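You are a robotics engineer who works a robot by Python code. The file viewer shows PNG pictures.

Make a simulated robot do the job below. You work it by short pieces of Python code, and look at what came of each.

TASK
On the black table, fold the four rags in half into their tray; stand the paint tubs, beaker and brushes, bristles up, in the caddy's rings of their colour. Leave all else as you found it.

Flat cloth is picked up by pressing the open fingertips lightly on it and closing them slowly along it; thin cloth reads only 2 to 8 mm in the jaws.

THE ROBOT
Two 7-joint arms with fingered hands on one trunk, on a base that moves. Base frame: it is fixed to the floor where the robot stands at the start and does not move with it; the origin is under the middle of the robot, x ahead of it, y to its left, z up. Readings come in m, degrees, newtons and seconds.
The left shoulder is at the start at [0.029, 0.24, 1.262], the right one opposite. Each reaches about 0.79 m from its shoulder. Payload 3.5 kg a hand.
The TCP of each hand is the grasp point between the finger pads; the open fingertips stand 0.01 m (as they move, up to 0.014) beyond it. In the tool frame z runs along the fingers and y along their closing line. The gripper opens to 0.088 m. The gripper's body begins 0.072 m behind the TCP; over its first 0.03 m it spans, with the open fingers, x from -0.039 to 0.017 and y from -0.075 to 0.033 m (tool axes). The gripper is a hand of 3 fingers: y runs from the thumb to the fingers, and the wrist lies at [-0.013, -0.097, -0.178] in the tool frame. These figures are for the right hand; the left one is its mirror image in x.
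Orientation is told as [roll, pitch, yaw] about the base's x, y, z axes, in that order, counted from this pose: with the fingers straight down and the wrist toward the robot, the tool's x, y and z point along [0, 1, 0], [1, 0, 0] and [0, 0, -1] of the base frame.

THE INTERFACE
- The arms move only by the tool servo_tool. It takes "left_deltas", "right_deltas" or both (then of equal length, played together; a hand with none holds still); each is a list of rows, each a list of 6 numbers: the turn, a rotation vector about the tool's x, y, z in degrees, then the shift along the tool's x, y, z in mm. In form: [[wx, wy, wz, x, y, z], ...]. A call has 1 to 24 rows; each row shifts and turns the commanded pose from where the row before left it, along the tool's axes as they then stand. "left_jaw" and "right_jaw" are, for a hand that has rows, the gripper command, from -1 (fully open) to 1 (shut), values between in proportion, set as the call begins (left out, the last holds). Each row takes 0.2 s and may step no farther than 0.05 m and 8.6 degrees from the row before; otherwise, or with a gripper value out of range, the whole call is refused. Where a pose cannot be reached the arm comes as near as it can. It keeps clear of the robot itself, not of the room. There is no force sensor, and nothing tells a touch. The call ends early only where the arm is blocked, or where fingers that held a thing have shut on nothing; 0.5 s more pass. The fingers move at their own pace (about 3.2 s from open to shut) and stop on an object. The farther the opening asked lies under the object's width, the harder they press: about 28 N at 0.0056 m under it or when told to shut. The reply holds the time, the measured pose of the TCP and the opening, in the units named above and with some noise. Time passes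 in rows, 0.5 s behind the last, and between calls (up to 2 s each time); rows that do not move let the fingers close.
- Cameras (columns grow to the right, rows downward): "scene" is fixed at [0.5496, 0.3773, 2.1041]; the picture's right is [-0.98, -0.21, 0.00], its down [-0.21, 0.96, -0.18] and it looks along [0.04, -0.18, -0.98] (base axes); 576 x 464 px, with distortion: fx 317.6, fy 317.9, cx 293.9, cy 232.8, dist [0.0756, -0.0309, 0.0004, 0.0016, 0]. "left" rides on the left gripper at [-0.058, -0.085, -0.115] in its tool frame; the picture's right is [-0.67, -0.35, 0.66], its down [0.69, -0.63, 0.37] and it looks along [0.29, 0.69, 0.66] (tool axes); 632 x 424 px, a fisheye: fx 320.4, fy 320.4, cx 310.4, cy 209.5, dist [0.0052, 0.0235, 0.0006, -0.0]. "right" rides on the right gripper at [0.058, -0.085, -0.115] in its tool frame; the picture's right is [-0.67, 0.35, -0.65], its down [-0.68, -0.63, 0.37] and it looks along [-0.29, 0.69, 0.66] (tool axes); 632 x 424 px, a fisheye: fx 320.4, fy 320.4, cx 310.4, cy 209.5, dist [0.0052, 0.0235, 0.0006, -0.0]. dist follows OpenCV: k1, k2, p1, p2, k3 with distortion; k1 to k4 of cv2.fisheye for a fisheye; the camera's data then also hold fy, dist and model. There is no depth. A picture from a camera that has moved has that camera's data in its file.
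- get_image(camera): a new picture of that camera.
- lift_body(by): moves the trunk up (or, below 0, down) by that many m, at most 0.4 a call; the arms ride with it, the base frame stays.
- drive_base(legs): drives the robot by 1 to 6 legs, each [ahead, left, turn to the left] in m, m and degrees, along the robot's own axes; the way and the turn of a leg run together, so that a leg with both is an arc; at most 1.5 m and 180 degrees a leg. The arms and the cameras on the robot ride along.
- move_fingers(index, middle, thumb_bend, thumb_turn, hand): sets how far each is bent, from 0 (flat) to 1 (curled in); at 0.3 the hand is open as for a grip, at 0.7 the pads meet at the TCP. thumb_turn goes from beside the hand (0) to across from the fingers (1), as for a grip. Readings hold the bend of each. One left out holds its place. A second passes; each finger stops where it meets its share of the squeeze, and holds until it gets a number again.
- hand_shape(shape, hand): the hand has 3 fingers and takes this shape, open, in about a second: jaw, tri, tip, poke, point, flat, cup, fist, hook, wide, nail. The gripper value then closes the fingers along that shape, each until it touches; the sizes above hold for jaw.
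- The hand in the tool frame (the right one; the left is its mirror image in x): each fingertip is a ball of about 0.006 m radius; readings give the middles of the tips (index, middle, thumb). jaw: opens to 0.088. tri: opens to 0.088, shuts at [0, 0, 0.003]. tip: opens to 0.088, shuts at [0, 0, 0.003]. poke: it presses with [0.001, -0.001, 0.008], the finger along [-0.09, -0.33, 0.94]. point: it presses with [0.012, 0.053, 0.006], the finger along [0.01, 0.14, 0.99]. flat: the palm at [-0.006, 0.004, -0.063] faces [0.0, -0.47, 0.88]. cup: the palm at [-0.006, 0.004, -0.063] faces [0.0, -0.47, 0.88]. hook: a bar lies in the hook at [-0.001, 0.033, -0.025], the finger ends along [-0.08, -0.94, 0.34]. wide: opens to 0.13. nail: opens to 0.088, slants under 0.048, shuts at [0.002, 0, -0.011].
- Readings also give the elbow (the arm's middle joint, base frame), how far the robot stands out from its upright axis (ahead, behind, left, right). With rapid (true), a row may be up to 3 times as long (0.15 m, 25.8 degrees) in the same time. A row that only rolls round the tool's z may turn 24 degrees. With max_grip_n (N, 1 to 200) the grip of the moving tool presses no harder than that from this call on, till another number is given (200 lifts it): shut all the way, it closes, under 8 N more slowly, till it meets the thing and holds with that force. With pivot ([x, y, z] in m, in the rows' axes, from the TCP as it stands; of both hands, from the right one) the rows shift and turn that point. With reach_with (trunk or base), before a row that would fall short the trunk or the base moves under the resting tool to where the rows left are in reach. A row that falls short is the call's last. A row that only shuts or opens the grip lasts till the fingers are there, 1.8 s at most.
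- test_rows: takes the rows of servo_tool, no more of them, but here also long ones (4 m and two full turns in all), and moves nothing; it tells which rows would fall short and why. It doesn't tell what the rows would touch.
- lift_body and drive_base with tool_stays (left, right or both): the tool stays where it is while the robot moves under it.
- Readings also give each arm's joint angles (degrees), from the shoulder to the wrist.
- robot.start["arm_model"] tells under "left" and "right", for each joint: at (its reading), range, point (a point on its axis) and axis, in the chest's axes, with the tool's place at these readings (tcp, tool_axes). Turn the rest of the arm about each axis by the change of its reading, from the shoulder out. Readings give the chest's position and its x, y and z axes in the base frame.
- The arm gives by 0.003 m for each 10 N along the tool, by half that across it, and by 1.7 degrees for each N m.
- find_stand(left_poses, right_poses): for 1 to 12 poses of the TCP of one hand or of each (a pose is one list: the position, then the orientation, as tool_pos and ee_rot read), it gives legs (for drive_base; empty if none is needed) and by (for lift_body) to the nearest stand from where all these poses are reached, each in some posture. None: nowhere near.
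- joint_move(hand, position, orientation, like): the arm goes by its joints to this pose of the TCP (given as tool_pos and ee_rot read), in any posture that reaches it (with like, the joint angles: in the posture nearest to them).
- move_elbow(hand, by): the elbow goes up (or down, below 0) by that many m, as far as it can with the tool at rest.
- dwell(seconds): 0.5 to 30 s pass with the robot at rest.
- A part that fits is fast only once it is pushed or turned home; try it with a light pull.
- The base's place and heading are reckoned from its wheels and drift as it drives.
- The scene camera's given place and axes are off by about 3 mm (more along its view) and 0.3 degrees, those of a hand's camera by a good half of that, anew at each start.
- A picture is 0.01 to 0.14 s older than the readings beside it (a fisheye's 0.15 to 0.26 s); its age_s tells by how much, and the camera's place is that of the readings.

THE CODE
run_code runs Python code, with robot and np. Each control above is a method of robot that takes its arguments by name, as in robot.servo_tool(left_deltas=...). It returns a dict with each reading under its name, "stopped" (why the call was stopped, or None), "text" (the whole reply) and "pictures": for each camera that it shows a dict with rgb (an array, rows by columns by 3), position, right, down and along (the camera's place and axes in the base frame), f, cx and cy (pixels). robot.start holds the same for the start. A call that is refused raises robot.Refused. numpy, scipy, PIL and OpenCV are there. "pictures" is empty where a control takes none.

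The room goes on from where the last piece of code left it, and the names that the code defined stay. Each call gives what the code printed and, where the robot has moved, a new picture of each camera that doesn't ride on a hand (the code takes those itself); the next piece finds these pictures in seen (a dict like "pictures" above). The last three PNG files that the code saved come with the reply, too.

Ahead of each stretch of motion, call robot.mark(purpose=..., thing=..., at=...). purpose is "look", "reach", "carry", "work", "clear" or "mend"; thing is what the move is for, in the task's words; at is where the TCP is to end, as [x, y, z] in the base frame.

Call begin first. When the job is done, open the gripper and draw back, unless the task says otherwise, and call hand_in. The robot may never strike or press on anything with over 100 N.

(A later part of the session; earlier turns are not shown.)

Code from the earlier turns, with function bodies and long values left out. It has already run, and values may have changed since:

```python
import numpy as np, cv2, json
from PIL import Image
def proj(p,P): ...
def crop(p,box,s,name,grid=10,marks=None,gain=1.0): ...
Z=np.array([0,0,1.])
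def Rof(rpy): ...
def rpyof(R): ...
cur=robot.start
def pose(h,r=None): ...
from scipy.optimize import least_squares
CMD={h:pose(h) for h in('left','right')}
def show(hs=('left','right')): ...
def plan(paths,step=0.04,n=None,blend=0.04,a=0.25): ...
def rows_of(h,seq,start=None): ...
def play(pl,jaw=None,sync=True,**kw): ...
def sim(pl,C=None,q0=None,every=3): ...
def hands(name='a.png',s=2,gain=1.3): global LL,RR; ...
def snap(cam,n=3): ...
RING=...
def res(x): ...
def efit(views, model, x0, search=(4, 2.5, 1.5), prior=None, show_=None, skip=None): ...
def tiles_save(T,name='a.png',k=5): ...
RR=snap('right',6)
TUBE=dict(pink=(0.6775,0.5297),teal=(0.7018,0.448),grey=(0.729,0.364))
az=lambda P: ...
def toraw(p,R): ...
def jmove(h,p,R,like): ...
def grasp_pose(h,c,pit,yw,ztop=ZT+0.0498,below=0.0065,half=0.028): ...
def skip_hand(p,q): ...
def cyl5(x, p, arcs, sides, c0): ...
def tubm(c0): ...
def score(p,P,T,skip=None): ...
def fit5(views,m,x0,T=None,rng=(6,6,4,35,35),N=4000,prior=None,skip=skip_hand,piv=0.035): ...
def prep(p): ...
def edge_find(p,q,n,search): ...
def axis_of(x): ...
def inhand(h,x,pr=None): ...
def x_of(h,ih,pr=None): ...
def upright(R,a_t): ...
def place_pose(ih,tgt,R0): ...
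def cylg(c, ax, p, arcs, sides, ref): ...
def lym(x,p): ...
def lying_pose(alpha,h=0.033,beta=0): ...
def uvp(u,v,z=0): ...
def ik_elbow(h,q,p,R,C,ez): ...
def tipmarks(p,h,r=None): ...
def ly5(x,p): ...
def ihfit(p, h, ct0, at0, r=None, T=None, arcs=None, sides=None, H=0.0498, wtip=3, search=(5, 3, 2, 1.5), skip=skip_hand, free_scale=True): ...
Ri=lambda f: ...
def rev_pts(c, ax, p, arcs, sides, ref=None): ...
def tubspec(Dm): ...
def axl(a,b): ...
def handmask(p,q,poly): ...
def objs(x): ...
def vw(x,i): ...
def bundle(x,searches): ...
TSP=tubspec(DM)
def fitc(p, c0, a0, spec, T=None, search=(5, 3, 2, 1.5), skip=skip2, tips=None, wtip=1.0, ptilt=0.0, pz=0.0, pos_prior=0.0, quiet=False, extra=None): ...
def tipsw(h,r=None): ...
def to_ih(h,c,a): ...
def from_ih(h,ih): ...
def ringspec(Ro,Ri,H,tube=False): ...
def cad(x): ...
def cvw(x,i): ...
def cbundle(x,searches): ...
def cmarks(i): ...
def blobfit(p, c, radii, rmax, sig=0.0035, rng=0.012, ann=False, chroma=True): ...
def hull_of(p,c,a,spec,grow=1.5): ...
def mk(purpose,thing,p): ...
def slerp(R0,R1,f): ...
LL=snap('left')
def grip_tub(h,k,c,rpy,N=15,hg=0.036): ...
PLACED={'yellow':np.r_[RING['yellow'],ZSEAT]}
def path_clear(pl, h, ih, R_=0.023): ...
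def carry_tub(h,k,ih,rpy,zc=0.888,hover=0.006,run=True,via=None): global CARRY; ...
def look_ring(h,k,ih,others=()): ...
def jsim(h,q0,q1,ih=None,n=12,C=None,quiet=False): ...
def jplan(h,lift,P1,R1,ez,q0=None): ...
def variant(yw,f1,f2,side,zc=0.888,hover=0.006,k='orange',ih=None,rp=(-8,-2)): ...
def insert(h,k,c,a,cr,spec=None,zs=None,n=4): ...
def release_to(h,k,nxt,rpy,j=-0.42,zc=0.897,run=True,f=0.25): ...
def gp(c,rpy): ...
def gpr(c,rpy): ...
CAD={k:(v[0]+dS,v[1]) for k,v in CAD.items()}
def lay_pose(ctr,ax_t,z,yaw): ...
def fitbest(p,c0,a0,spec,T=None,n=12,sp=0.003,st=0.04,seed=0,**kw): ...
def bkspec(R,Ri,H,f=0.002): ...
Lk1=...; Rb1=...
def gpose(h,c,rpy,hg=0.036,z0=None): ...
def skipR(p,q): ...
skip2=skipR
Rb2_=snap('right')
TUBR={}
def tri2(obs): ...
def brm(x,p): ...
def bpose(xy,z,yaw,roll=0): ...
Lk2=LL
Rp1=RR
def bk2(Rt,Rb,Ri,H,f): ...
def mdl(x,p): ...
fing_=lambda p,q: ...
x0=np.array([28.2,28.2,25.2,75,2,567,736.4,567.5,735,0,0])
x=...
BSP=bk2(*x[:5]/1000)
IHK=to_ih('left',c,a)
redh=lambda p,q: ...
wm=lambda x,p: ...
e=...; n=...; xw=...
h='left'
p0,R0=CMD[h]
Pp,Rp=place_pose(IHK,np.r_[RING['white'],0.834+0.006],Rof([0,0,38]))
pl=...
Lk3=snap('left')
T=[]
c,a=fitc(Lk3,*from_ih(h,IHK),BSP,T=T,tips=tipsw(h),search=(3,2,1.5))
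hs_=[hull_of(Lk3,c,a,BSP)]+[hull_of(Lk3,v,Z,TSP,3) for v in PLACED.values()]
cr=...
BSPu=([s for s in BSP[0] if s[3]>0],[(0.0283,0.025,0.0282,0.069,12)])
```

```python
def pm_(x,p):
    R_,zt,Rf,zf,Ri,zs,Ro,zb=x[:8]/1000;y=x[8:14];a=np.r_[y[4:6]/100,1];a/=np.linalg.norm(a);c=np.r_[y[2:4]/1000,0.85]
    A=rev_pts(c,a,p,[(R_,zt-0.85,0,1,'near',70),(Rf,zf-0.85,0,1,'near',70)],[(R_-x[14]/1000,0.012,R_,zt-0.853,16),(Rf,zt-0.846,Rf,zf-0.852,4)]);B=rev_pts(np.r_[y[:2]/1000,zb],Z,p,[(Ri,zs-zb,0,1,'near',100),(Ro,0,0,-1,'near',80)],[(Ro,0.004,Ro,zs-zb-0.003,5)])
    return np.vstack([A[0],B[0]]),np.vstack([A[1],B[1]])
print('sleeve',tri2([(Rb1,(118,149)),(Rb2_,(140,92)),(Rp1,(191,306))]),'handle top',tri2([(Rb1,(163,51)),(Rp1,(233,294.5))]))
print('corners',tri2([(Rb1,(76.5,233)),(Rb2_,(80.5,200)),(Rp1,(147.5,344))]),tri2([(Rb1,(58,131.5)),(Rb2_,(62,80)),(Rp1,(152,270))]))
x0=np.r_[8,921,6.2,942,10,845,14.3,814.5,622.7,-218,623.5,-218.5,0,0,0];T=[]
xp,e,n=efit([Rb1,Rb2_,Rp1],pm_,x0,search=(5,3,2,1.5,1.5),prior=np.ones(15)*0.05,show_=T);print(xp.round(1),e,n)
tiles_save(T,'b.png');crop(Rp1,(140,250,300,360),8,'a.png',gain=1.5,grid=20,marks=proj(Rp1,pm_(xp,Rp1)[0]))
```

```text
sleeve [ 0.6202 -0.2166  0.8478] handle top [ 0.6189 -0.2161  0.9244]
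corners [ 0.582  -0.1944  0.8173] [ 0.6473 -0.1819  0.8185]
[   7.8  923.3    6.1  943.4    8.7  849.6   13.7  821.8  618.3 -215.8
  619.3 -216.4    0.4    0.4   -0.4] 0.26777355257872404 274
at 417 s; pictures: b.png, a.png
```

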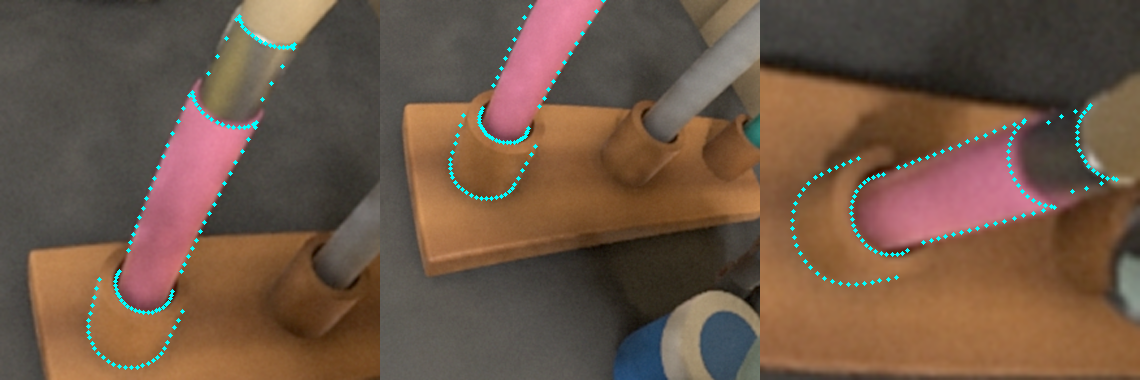

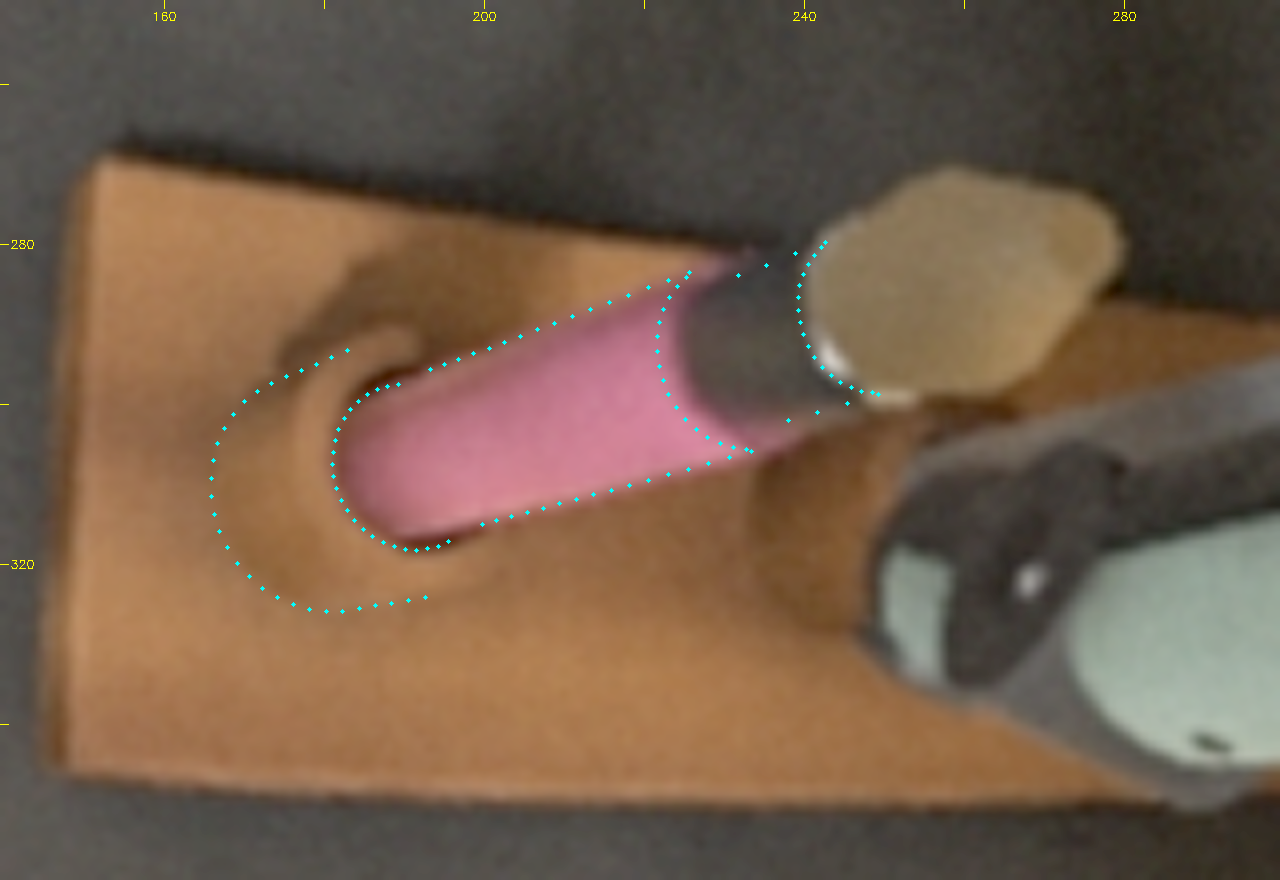

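```python
CMD['right']=(pose('right')[0],CMD['right'][1])
g,Rg=bpose([0.6196,-0.2163],0.9155,-22);mk('reach','pink brush',g)
P,R=CMD['right'];dl={'right':[(np.r_[g[:2],P[2]+(g[2]-P[2])*f],Rg) for f in (0.1,0.32,0.58,0.8,0.94,1)]};dl['left']=[CMD['left']]*6
play(dl,jaw={'left':-0.66,'right':0.2});PLACED['white']=np.r_[RING['white'],0.839];show();print(cur['right_fingertips'])
Rp2=snap('right');cur_Rp2=dict(cur)
crop(Rp2,(160,150,420,370),5,'a.png',gain=1.6,grid=20,marks=np.vstack([tipmarks(Rp2,'right'),proj(Rp2,pm_(xp,Rp2)[0])]))
```

```text
right meas-cmd mm [-0.2619 -0.1908 -0.7   ] deg [ 0.   0.  -0.1]
left meas-cmd mm [ 0.0563 -0.018   0.0845] deg [ 0.1 -0.1  0.1]
left [0.6506, 0.6412, 0.878] [0.2, 0.4, 38.14] gap 0.0739 elb [0.279, 0.629, 1.062] q [95.6, 27.1, -66.9, 45.5, 75.8, -80.8, 80.3]
right [0.6199, -0.2151, 0.9178] [0.0, 0.0, -22.06] gap 0.0346 elb [0.24, -0.225, 1.153] q [108.6, 132.6, -111.2, 102.7, 89.4, -57.7, 62.6]
t 418.4 base [0.0085, 0.237, np.float64(24.14)] chest [0.0521, 0.2547, 1.0772] pitch 13.4 [-0.158, 0.296] [0.81, 0.25, 0.32, 0.71]
[[0.005, 0.0237, 0.0029], [-0.0088, 0.0237, 0.0027], [0.0001, -0.024, 0.0026]]
at 418 s; pictures: scene, a.png
```

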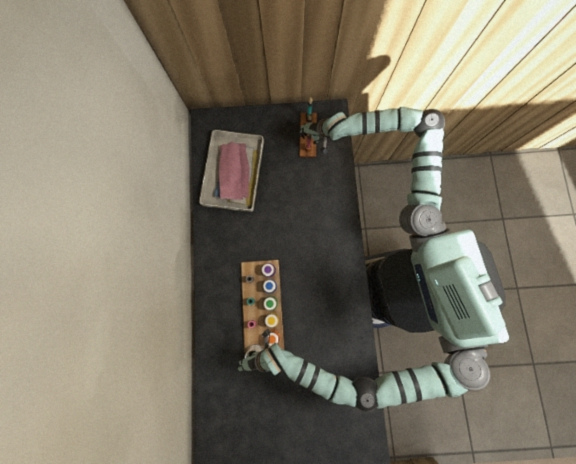

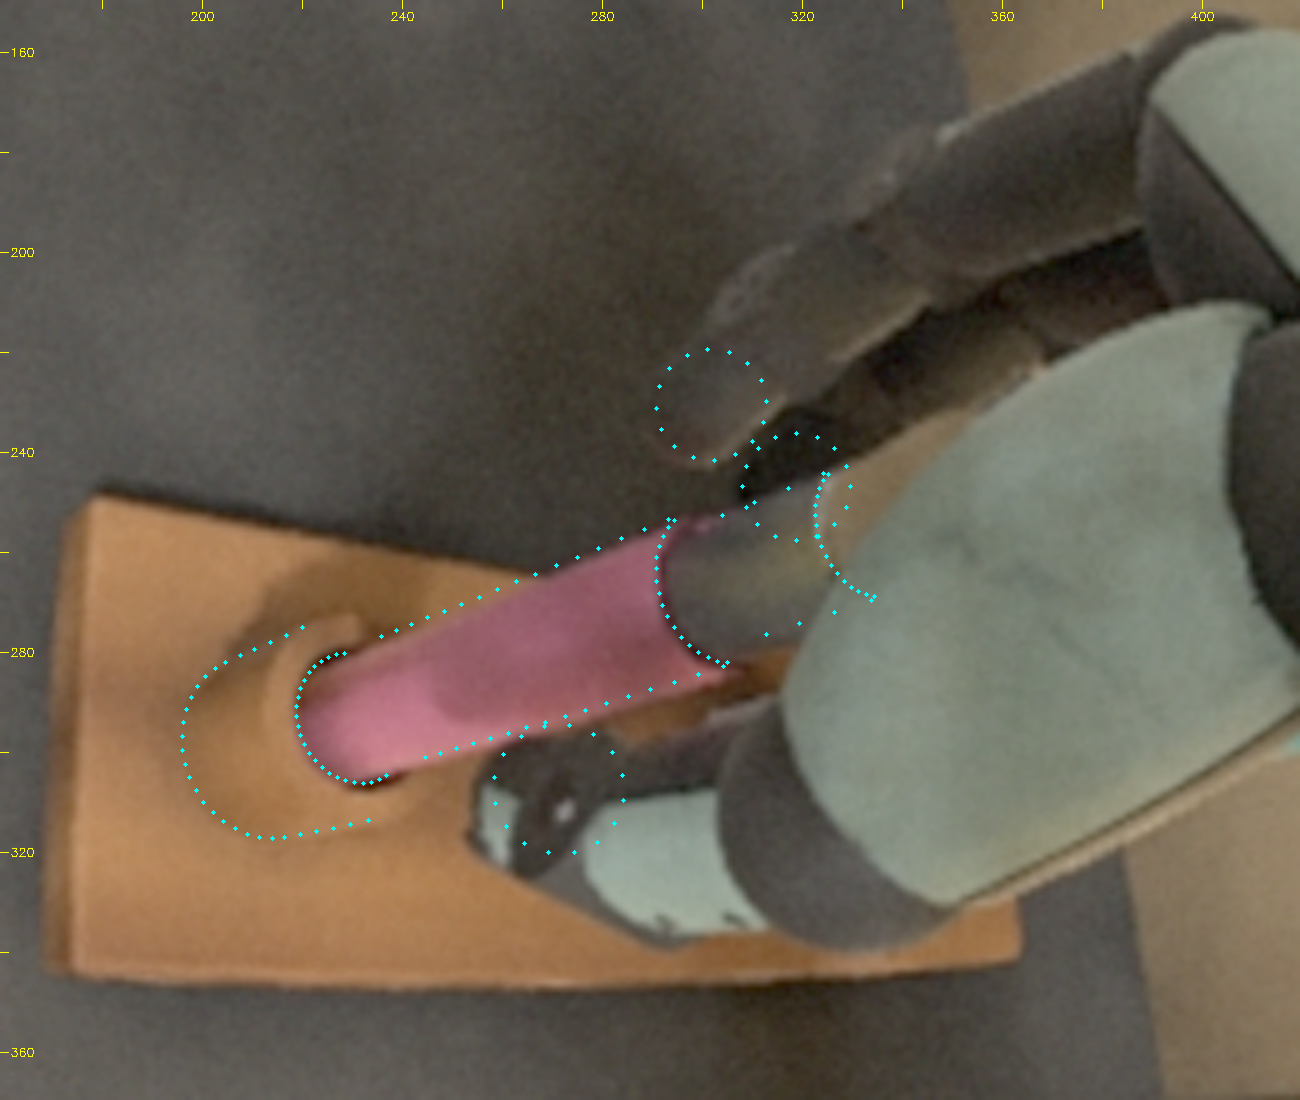

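```python
P,R=CMD['left'];PK=np.array([0.53,0.73,0.96]);RK=Rof([0,-10,-26])
pl=plan({'left':[(P+Z*0.045,R),(PK,RK)]},blend=0.03);o=sim(pl,every=4);pl['right']=[CMD['right']]*len(pl['left'])
mk('clear','beaker',PK)
play(pl,jaw={'right':1},max_grip_n=10);show();print(cur['right_fingertips'])
hands();Lp0=LL;Rp3=RR;cur_Rp3=dict(cur)
crop(Rp3,(160,150,420,370),5,'b.png',gain=1.6,grid=20,marks=np.vstack([tipmarks(Rp3,'right'),proj(Rp3,pm_(xp,Rp3)[0])]))
```

```text
left 0 tcp [0.651 0.641 0.89 ] elb [0.283 0.629 1.067] v 0.519 q [ 97.  27. -66.  45.  77. -82.  80.] err 0.0001
left 4 tcp [0.617 0.666 0.933] elb [0.233 0.701 1.075] v 0.603 q [ 92.  43. -61.  66.  82. -77.  63.] err 0.0000
left 8 tcp [0.566 0.704 0.949] elb [0.169 0.753 1.062] v 0.671 q [ 83.  56. -51.  75.  99. -67.  22.] err 0.0000
left 12 tcp [0.53 0.73 0.96] elb [0.144 0.766 1.052] v 0.691 q [ 77.  60. -41.  71. 119. -74.  -9.] err 0.0000
left meas-cmd mm [-0.4 -0.2  0.1] deg [ 0.  -0.1 -0. ]
right meas-cmd mm [-0.2619  0.2092 -0.4   ] deg [0. 0. 0.]
left [0.5296, 0.7298, 0.9601] [0.1, -10.1, -26.06] gap 0.0739 elb [0.14, 0.766, 1.054] q [77.5, 60.4, -41.6, 71.4, 119.6, -73.5, -8.5]
right [0.6199, -0.2147, 0.9181] [0.0, 0.0, -21.96] gap 0.0076 elb [0.241, -0.225, 1.152] q [108.7, 132.6, -111.1, 102.5, 89.6, -57.7, 62.4]
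t 421.2 base [0.0085, 0.237, np.float64(24.14)] chest [0.0517, 0.2556, 1.0764] pitch 13.4 [-0.158, 0.296] [0.72, 0.25, 0.5, 0.71]
[[0.0044, 0.0094, 0.0031], [-0.0084, 0.0106, 0.0033], [0.0002, -0.0108, 0.0028]]
at 421 s; pictures: scene, a.png, b.png
```

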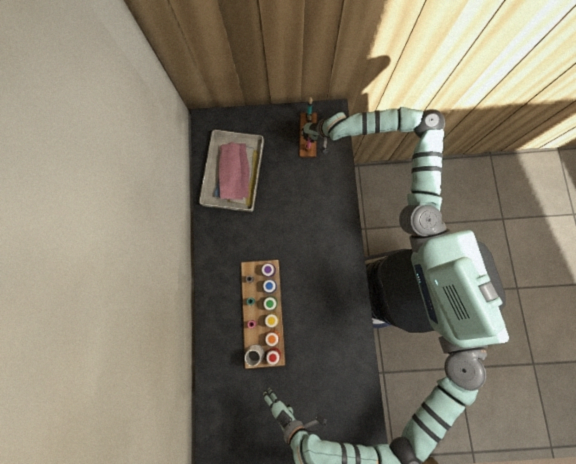

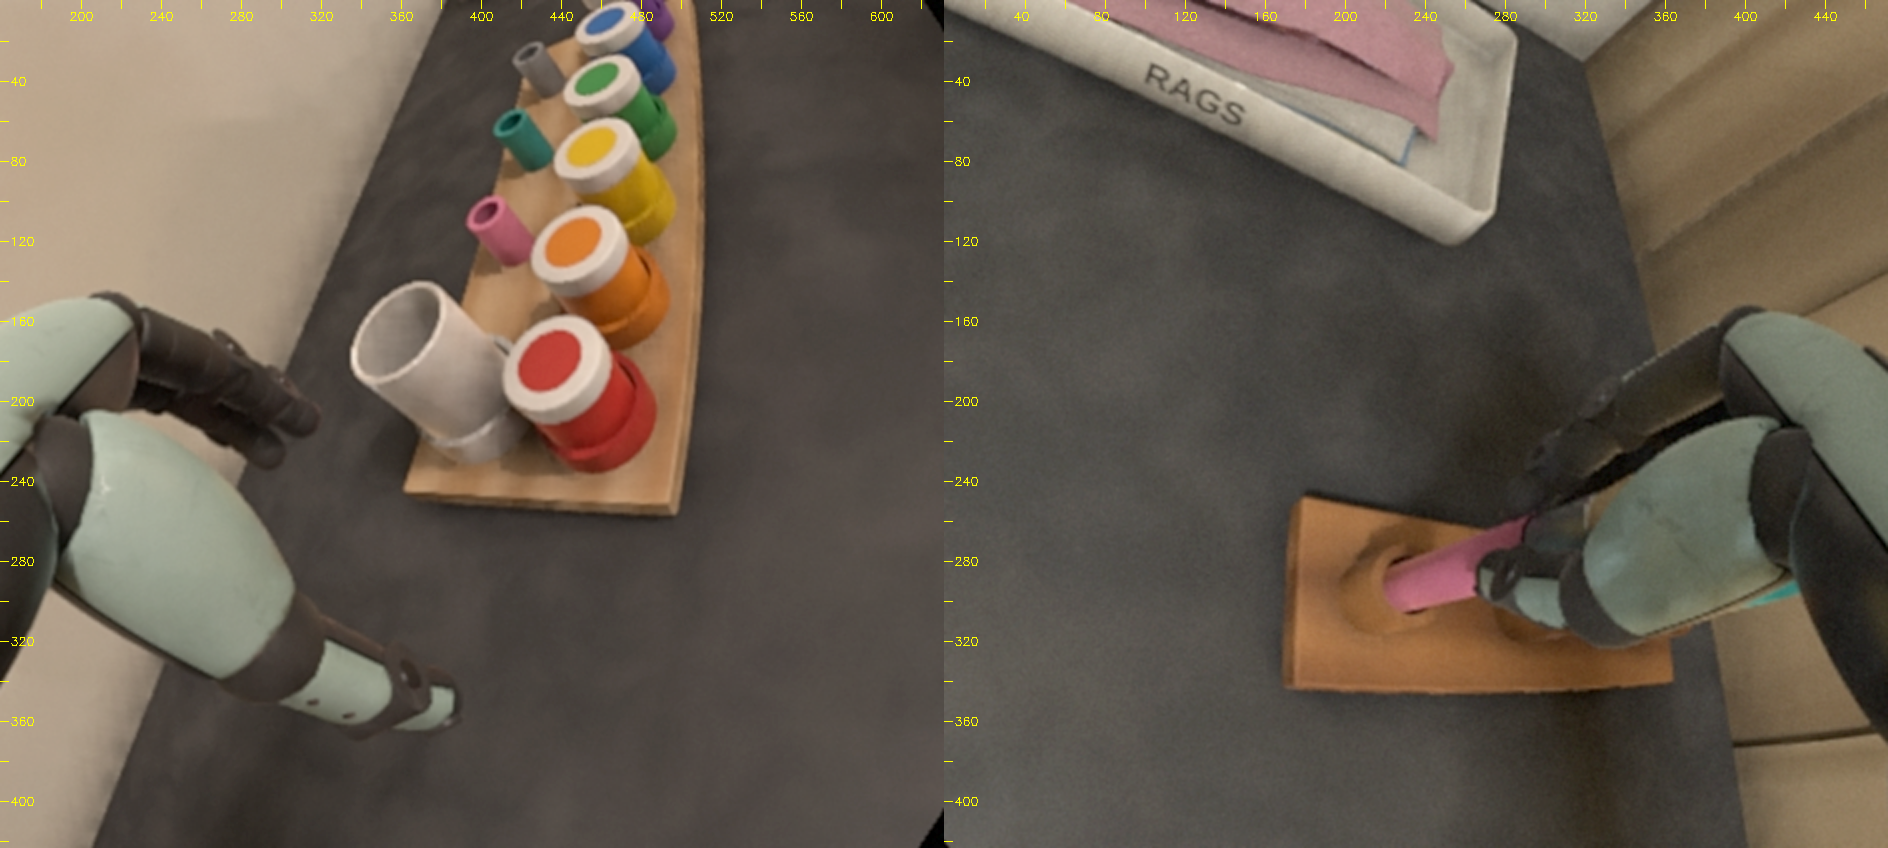

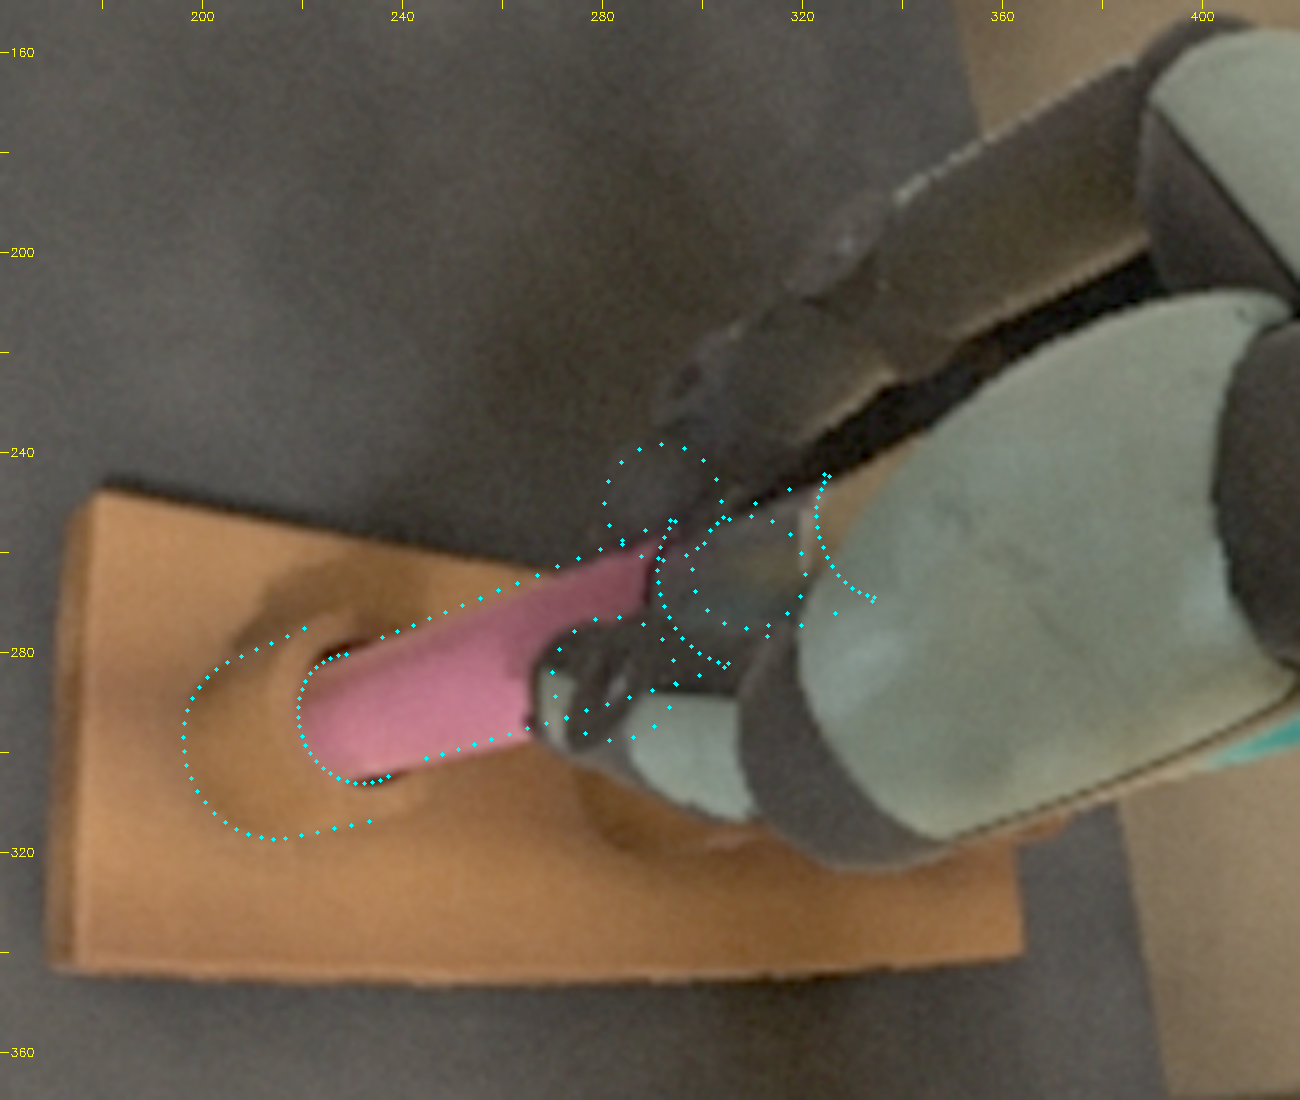

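```python
P,R=CMD['right'];mk('carry','pink brush',np.r_[TUBE['pink'],0.916])
play({'right':[(P+Z*0.06*f,R) for f in (0.1,0.3,0.58,0.85,1)]});show(['right']);print(cur['right_fingertips'])
Rp4=snap('right');cur_Rp4=dict(cur)
crop(Rp4,(140,220,340,360),7,'a.png',gain=1.6,grid=20)
```

```text
right meas-cmd mm [ 0.2381  0.3092 -0.3   ] deg [0. 0. 0.]
right [0.6204, -0.2146, 0.9782] [0.0, 0.0, -21.96] gap 0.0076 elb [0.236, -0.224, 1.158] q [107.8, 133.5, -99.7, 100.9, 99.0, -69.2, 60.0]
t 422.7 base [0.0085, 0.237, np.float64(24.14)] chest [0.0517, 0.2557, 1.0764] pitch 13.4 [-0.158, 0.296] [0.72, 0.25, 0.5, 0.71]
[[0.0044, 0.0094, 0.0031], [-0.0084, 0.0106, 0.0033], [0.0002, -0.0108, 0.0028]]
at 423 s; pictures: scene, a.png
```

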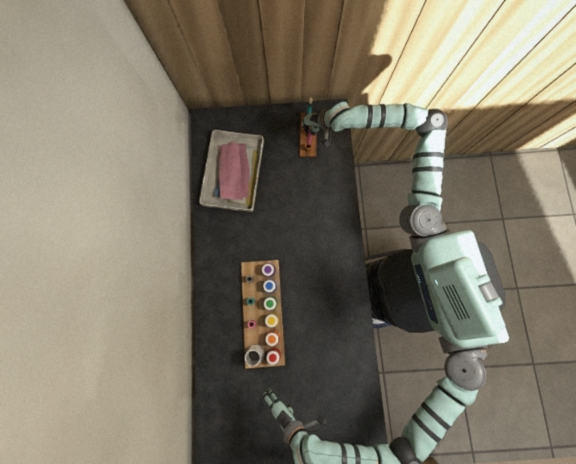

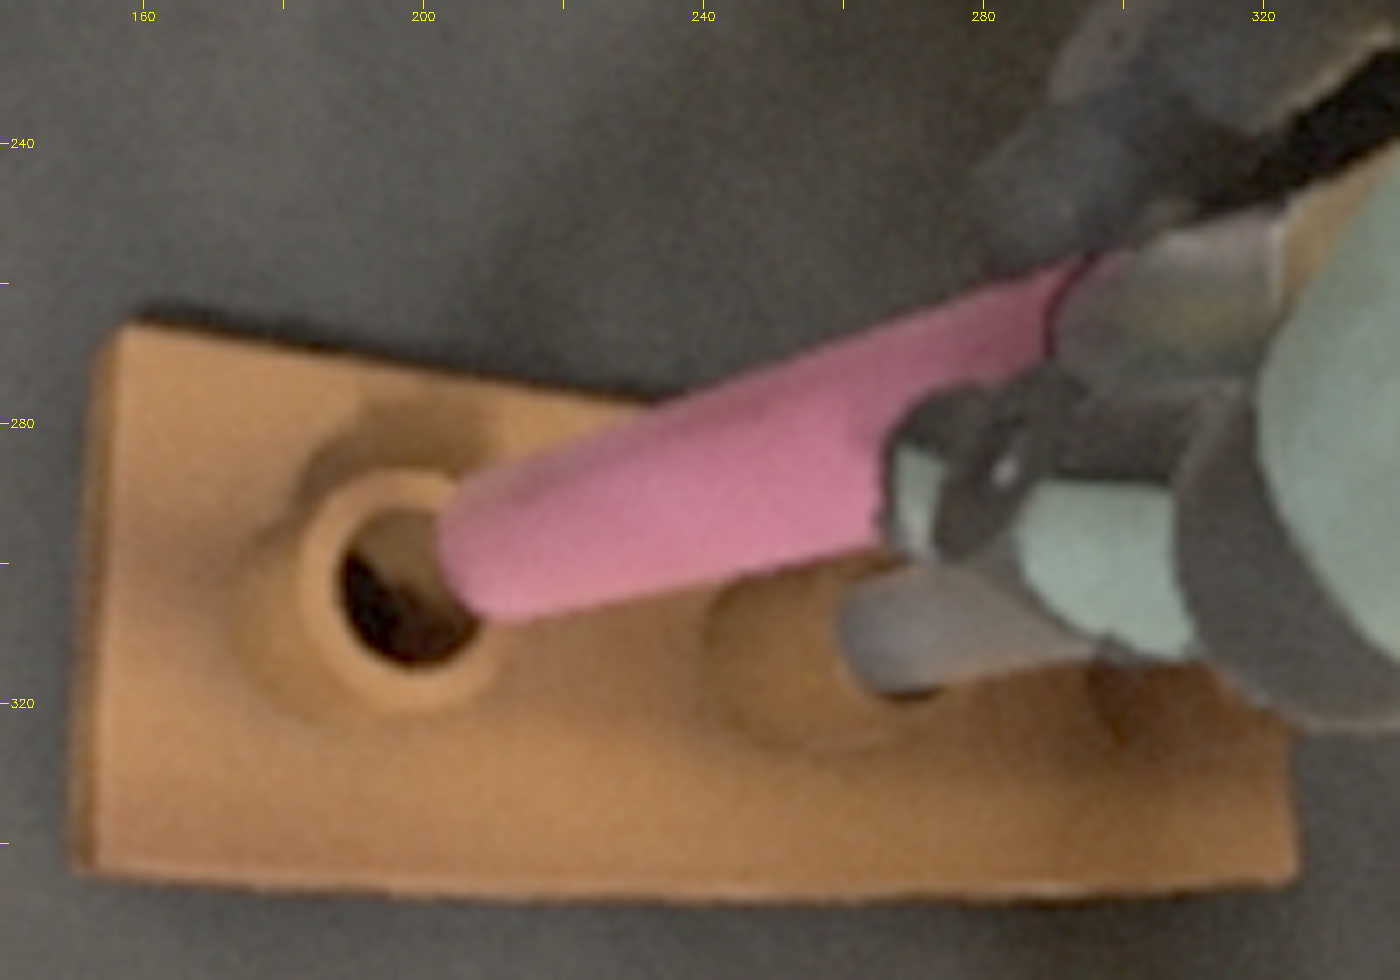

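```python
HB=dict(R=0.0077,L=0.1045,f=0.002)
def brspec(R=None,L=None,f=None,top=True):
    R=R or HB['R'];L=L or HB['L'];f=f or HB['f']
    return ([(R,0,f,-1,'near',88)]+([(0.0064,L,0,1,'near',55)] if top else []),[(R,0.006,R,L-0.012,22)])
def thumbR(p,q):
    if p['cam']!='right': return np.zeros(len(q),bool)
    return handmask(p,q,[[263,300],[264,280],[272,273],[290,271],[318,272],[322,255],[400,200],[470,300],[350,330],[300,316]])|handmask(p,q,[[278,245],[290,228],[310,240],[295,254],[283,257]])
def brfit(views,c0,a0,tips,T=None,free=(),search=(5,3,2,1.5),wt=1.0,show_=True,extra=None,offs=None):
    a0=np.array(a0)/np.linalg.norm(a0)
    def un(x):
        a=np.r_[a0[:2]/a0[2]+x[3:5]/100,1];return c0+x[:3]/1000,a/np.linalg.norm(a),brspec(HB['R']+x[5]/1000,HB['L']+x[6]/1000,HB['f']+x[7]/1000)
    def rad(x):
        c,a,_=un(x);d=tips-c;return np.linalg.norm(d-np.outer(d@a,a),axis=1)*1000,d@a*1000
    x=np.zeros(8);pw=np.array([0.01,0.01,0.01,0.01,0.01]+[0.3 if k in free else 20 for k in('R','L','f')])
    for sr in search:
        ob=[]
        for v in views:
            c,a,sp=un(x);P_,T_=rev_pts(c,a,v,*sp);q=proj(v,P_);t=proj(v,P_+T_*1e-4)-q;t/=np.linalg.norm(t,axis=1)[:,None];n=np.c_[-t[:,1],t[:,0]]
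            off,g_,ok=edge_find(v,q,n,sr);ok&=~thumbR(v,q)
            if v['cam']=='left': ok&=((P_-c)@a<0.082)
            if extra: ok&=~extra(v,q,P_)
            ob.append((v,q+off[:,None]*n,n,ok*np.minimum(g_/15,1)))
        def res(y):
            c,a,sp=un(y);rr=np.concatenate([((proj(v,rev_pts(c,a,v,*sp)[0])-e)*n).sum(1)*w for v,e,n,w in ob]);rr=0.4*np.sign(rr)*np.sqrt(np.log1p((rr/0.4)**2));ra=rad(y)[0]
            return np.r_[rr,wt*((ra[0]+ra[1])/2-ra[2]),wt*0.7*(ra[0]-ra[1]),y*pw]
        s=least_squares(res,x);x=s.x
    c,a,sp=un(x);f=s.fun[:-10];f=f[f!=0]
    if T is not None:
        for v,e,n,w in ob:
            q=proj(v,rev_pts(c,a,v,*sp)[0]);cc=(q.min(0)+q.max(0))/2;hh=int(np.ptp(q,axis=0).max()/2+18);x0_,y0_=int(np.clip(cc[0]-hh,0,632-2*hh)),int(np.clip(cc[1]-hh,0,424-2*hh))
            T.append(cv2.resize(crop(v,(x0_,y0_,x0_+2*hh,y0_+2*hh),760/(2*hh),None,grid=0,gain=1.4,marks=q[w>0]),(760,760)))
    if show_: print('end',(c*1000).round(1),'axis',a.round(3),'dims',x[5:].round(2),'radial',rad(x)[0].round(1),'along',rad(x)[1].round(1),'e %.2f'%np.median(abs(f)),len(f))
    return c,a
T=[];P,R=pose('right')
c,a=brfit([Rp4],np.array([0.6195,-0.216,0.878]),Z,tipsw('right'),T=T,free=('R','L'));print(to_ih('right',c,a))
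c,a=brfit([Rp4],c,a,tipsw('right'),T=T,search=(2,1.5));IHB=to_ih('right',c,a);print(IHB)
Image.fromarray(np.hstack(T)).save('a.png')
def brush_carry(k,ih,yaw,hover=0.014,zc=0.888):
    p0,R0=CMD['right'];Pp,Rp=place_pose(ih,np.r_[TUBR[k][:2],0.851+hover],Rof([0,0,yaw]));dz=-(R0@ih[0])[2];d=Pp-p0;d[2]=0;L=np.linalg.norm(d);d/=L
    return Pp,Rp,p0,R0,dz,d,L
TUBR['grey']=CAD['grey'][0]+np.array([-0.002,-0.0012,0.001])
Pp,Rp,p0,R0,dz,d,L=brush_carry('pink',IHB,38);print(Pp,rpyof(Rp))
pl=plan({'right':[(np.r_[(p0+d*0.12)[:2],0.888+dz],slerp(R0,Rp,0.2)),(np.r_[(Pp-d*0.05)[:2],0.888+dz],Rp),(Pp,Rp)]},step=0.042);o=sim(pl,every=4);print(len(pl['right']));CARRY='pink';print(path_clear(pl,'right',IHB,0.008))
print(robot.test_rows(right_deltas=rows_of('right',pl['right'][:24]))['text'][:100])
```

```text
end [ 621.9 -217.7  872.7] axis [-0.024 -0.001  1.   ] dims [ 0.71 -0.02 -0.  ] radial [12.  11.5 11.6] along [102.2 102.1 102.9] e 0.10 62
(array([-0.0023,  0.0025,  0.1055]), array([-0.0097, -0.022 , -0.9997]))
end [ 621.1 -216.4  873.8] axis [-0.011 -0.005  1.   ] dims [ 0.01 -0.    0.  ] radial [11.2 11.8 11.5] along [101.2 101.1 101.7] e 0.30 53
(array([-0.0014,  0.0013,  0.1044]), array([-0.0094, -0.0086, -0.9999]))
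[0.684  0.537  0.9694] [-0.536   0.4913 37.9977]
right 0 tcp [ 0.621 -0.205  0.98 ] elb [ 0.241 -0.221  1.159] v -0.282 q [ 108.  133. -100.  102.   99.  -69.   60.] err 0.0001
right 4 tcp [ 0.63  -0.098  0.991] elb [ 0.272 -0.214  1.165] v -0.284 q [109. 127. -95. 112.  99. -73.  68.] err 0.0000
right 8 tcp [0.644 0.063 0.992] elb [ 0.361 -0.172  1.178] v -0.269 q [110. 108. -92. 117.  98. -78.  81.] err 0.0000
right 12 tcp [0.657 0.223 0.992] elb [ 0.449 -0.076  1.186] v -0.203 q [112.  83. -90. 108.  97. -78.  85.] err 0.0000
right 16 tcp [0.671 0.384 0.992] elb [0.493 0.058 1.176] v -0.087 q [113.  56. -87.  84.  99. -74.  74.] err 0.0000
right 20 tcp [0.682 0.513 0.98 ] elb [0.474 0.196 1.143] v 0.049 q [112.  29. -82.  48. 103. -71.  53.] err 0.0001
right 22 tcp [0.684 0.537 0.969] elb [0.457 0.231 1.13 ] v 0.088 q [112.  21. -81.  36. 104. -70.  47.] err 0.0000
23
0.014
every row is in reach
right fingertips at the last pose, as now bent (base frame): [[0.686, 0.537, 0
at 423 s; pictures: scene, a.png
```

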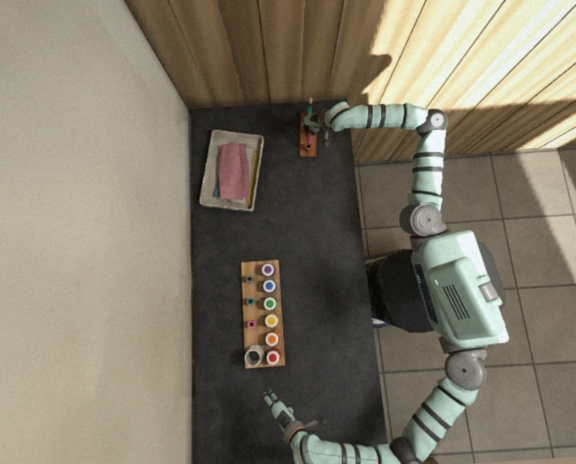

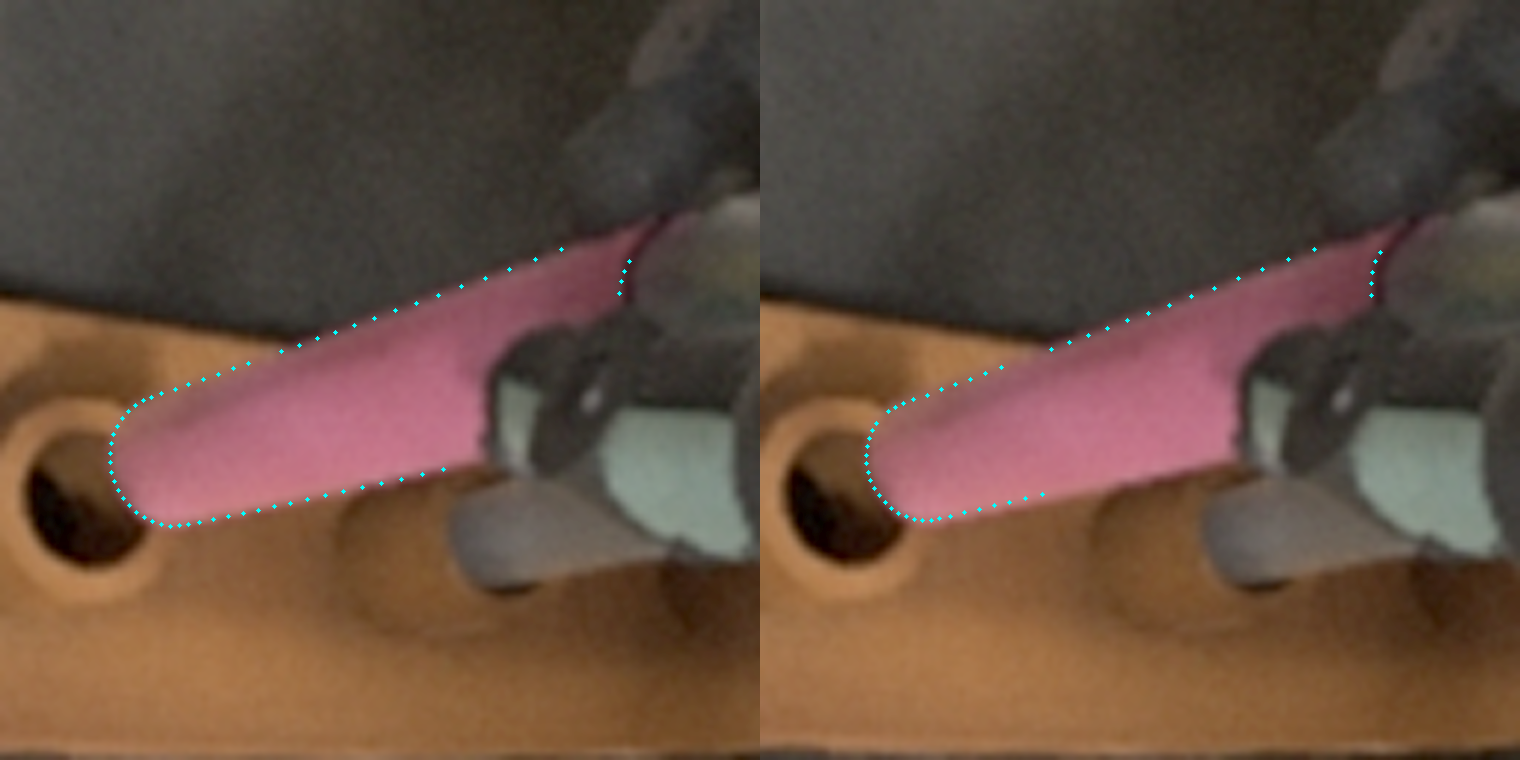

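```python
HB['R']=0.0083
c,a=brfit([Rp4],c,a,tipsw('right'),search=(3,2,1.5));IHB=to_ih('right',c,a)
Pp,Rp,p0,R0,dz,d,L=brush_carry('pink',IHB,38,hover=0.012)
pl=plan({'right':[(np.r_[(p0+d*0.12)[:2],0.888+dz],slerp(R0,Rp,0.2)),(np.r_[(Pp-d*0.05)[:2],0.888+dz],Rp),(Pp,Rp)]},step=0.042)
mk('carry','pink brush',Pp-Z*0.047);play(pl);show(['right']);print(cur['right_fingertips'])
Rp5=snap('right',5);Lp1=snap('left',5);cur_Rp5=dict(cur)
Image.fromarray(np.hstack([crop(Lp1,(310,0,450,150),6,None,gain=1.5,grid=20),crop(Rp5,(160,220,330,370),6,None,gain=1.4,grid=20)])).save('a.png')
```

```text
end [ 621.7 -217.5  872.9] axis [-0.023 -0.002  1.   ] dims [ 0.01 -0.    0.  ] radial [11.9 11.6 11.5] along [101.9 101.8 102.7] e 0.11 62
right meas-cmd mm [ 0.0167  3.242  -0.2539] deg [0.  0.1 0.1]
right [0.6837, 0.5411, 0.968] [-0.5, 1.2, 38.14] gap 0.0086 elb [0.452, 0.234, 1.129] q [111.8, 19.9, -79.5, 33.5, 103.6, -71.7, 46.6]
t 427.7 base [0.0085, 0.237, np.float64(24.14)] chest [0.0529, 0.2585, 1.0756] pitch 13.6 [-0.158, 0.296] [0.78, 0.25, 0.5, 0.3]
[[0.0049, 0.0081, 0.0035], [-0.0089, 0.0093, 0.0023], [0.0001, -0.0108, 0.0027]]
at 428 s; pictures: scene, a.png
```

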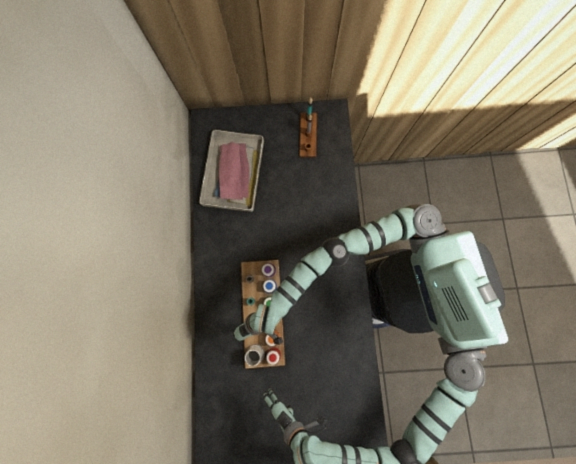

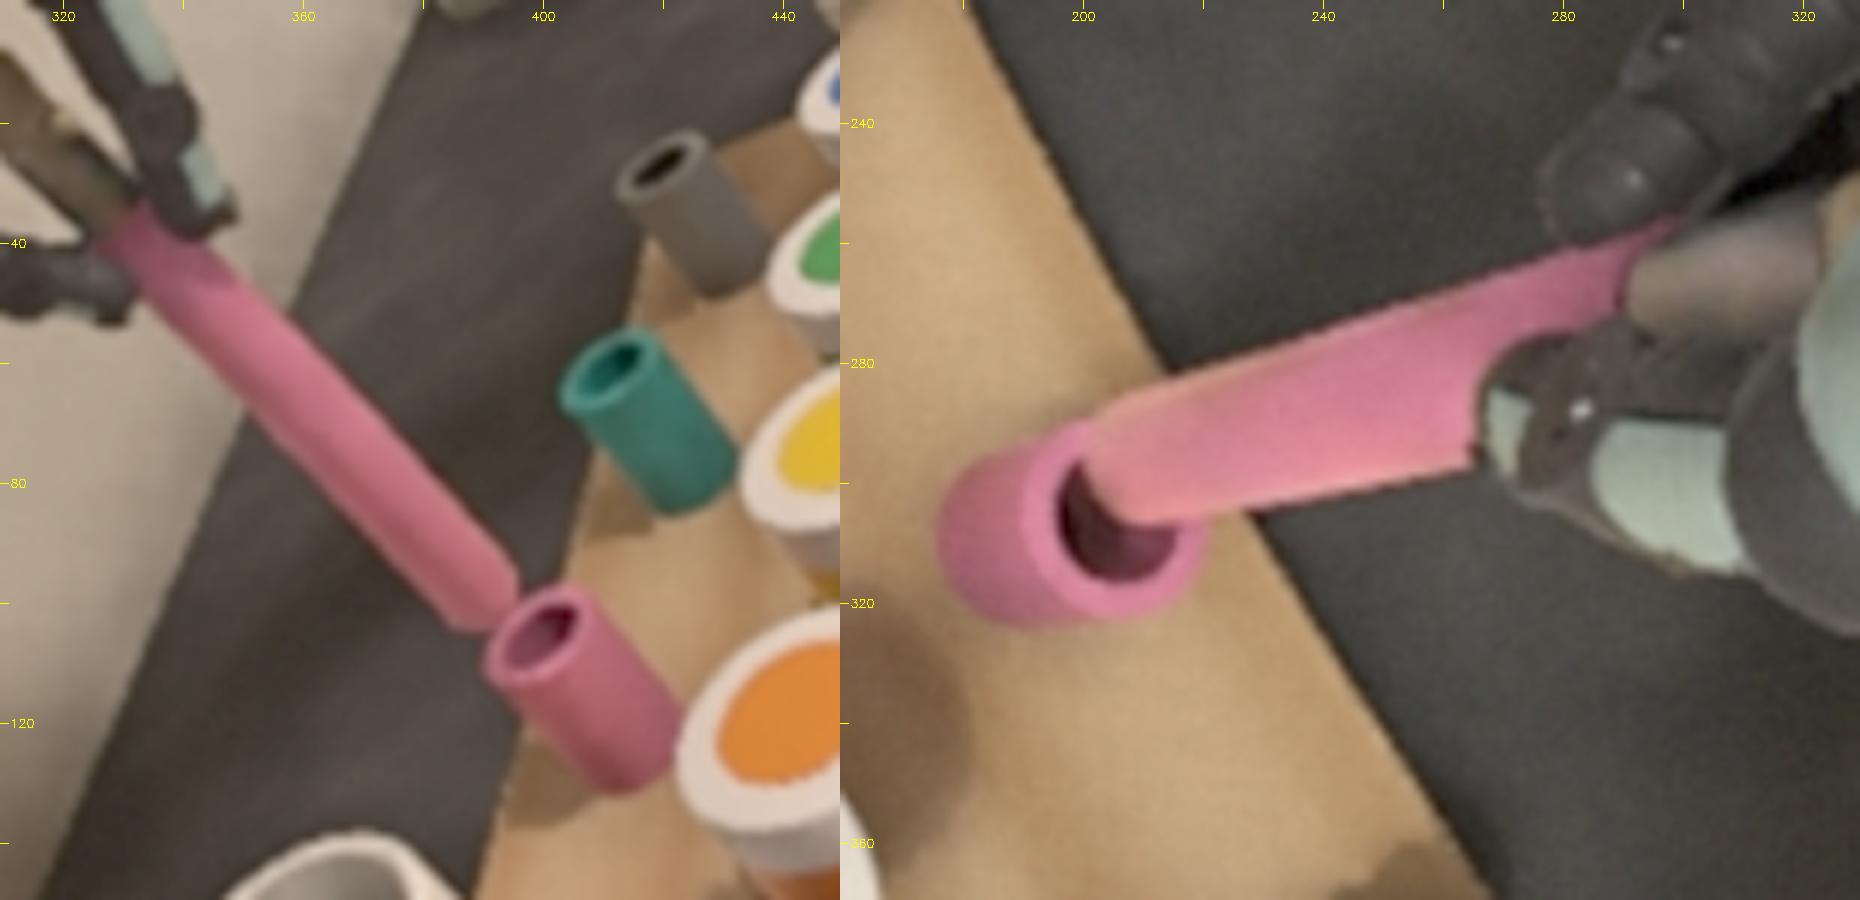

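```python
def align_brush(k,Rv,Lv,ih,free=(),name='a.png'):
    T=[];c,a=from_ih('right',ih);tp=tipsw('right')
    c,a=brfit([Rv],c,a,tp,search=(4,2.5,1.5));hr=hull_of(Rv,c,a,brspec(),2)
    z0=0.8147;sp=CAD[k][1]
    tr,_=fitc(Rv,np.r_[TUBR[k][:2],z0],Z,sp,search=(4,2.5,1.5,1.5),ptilt=10,pz=3,extra=hr,skip=thumbR,T=T)
    tl,_=fitc(Lv,np.r_[TUBE[k]+[-0.001,-0.002],z0],Z,sp,search=(4,2.5,1.5,1.5),ptilt=10,pz=3,skip=None,T=T,extra=lambda v,q:np.any([hull_of(v,w_,Z,TSP,2)(v,q) for kk,w_ in PLACED.items() if kk!='white']+[hull_of(v,c+(np.r_[TUBE[k],0]-np.r_[TUBR[k][:2],0])*0.3,a,brspec(),1)(v,q)],axis=0))
    print('right only: tube - end',((tr-c)*1000).round(1))
    L2=dict(Lv);L2['position']=Lv['position']+tr-tl;T2=[]
    c,a=brfit([Rv,L2],c,a,tp,search=(4,2.5,1.5,1.5),T=T2,free=free,wt=0.5)
    print('both: tube - end',((tr-c)*1000).round(1),'tilt %',(a[:2]*100).round(1))
    Image.fromarray(np.hstack(T2+[np.vstack(T)])).save(name)
    return c,a,tr
c,a,tr=align_brush('pink',Rp5,Lp1,IHB,free=('R','L','f'))
```

```text
end [683.7 539.4 864.8] axis [ 0.021 -0.018  1.   ] dims [ 0.01 -0.    0.  ] radial [12.4 10.9 11.1] along [ 99.3 101.  100.6] e 0.12 62
base [684.9 533.1 814.7] axis [0. 0. 1.] e 0.12 63 
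base [688.  534.  814.7] axis [ 0. -0.  1.] e 0.16 71 
right only: tube - end [  1.2  -6.3 -50.1]
end [681.9 539.4 866. ] axis [ 0.026 -0.02   0.999] dims [-0.05  0.13  2.42] radial [12.7 12.2  9.8] along [98.2 99.9 99.4] e 0.17 121
both: tube - end [  3.   -6.3 -51.3] tilt % [ 2.6 -2. ]
at 428 s; pictures: a.png
```

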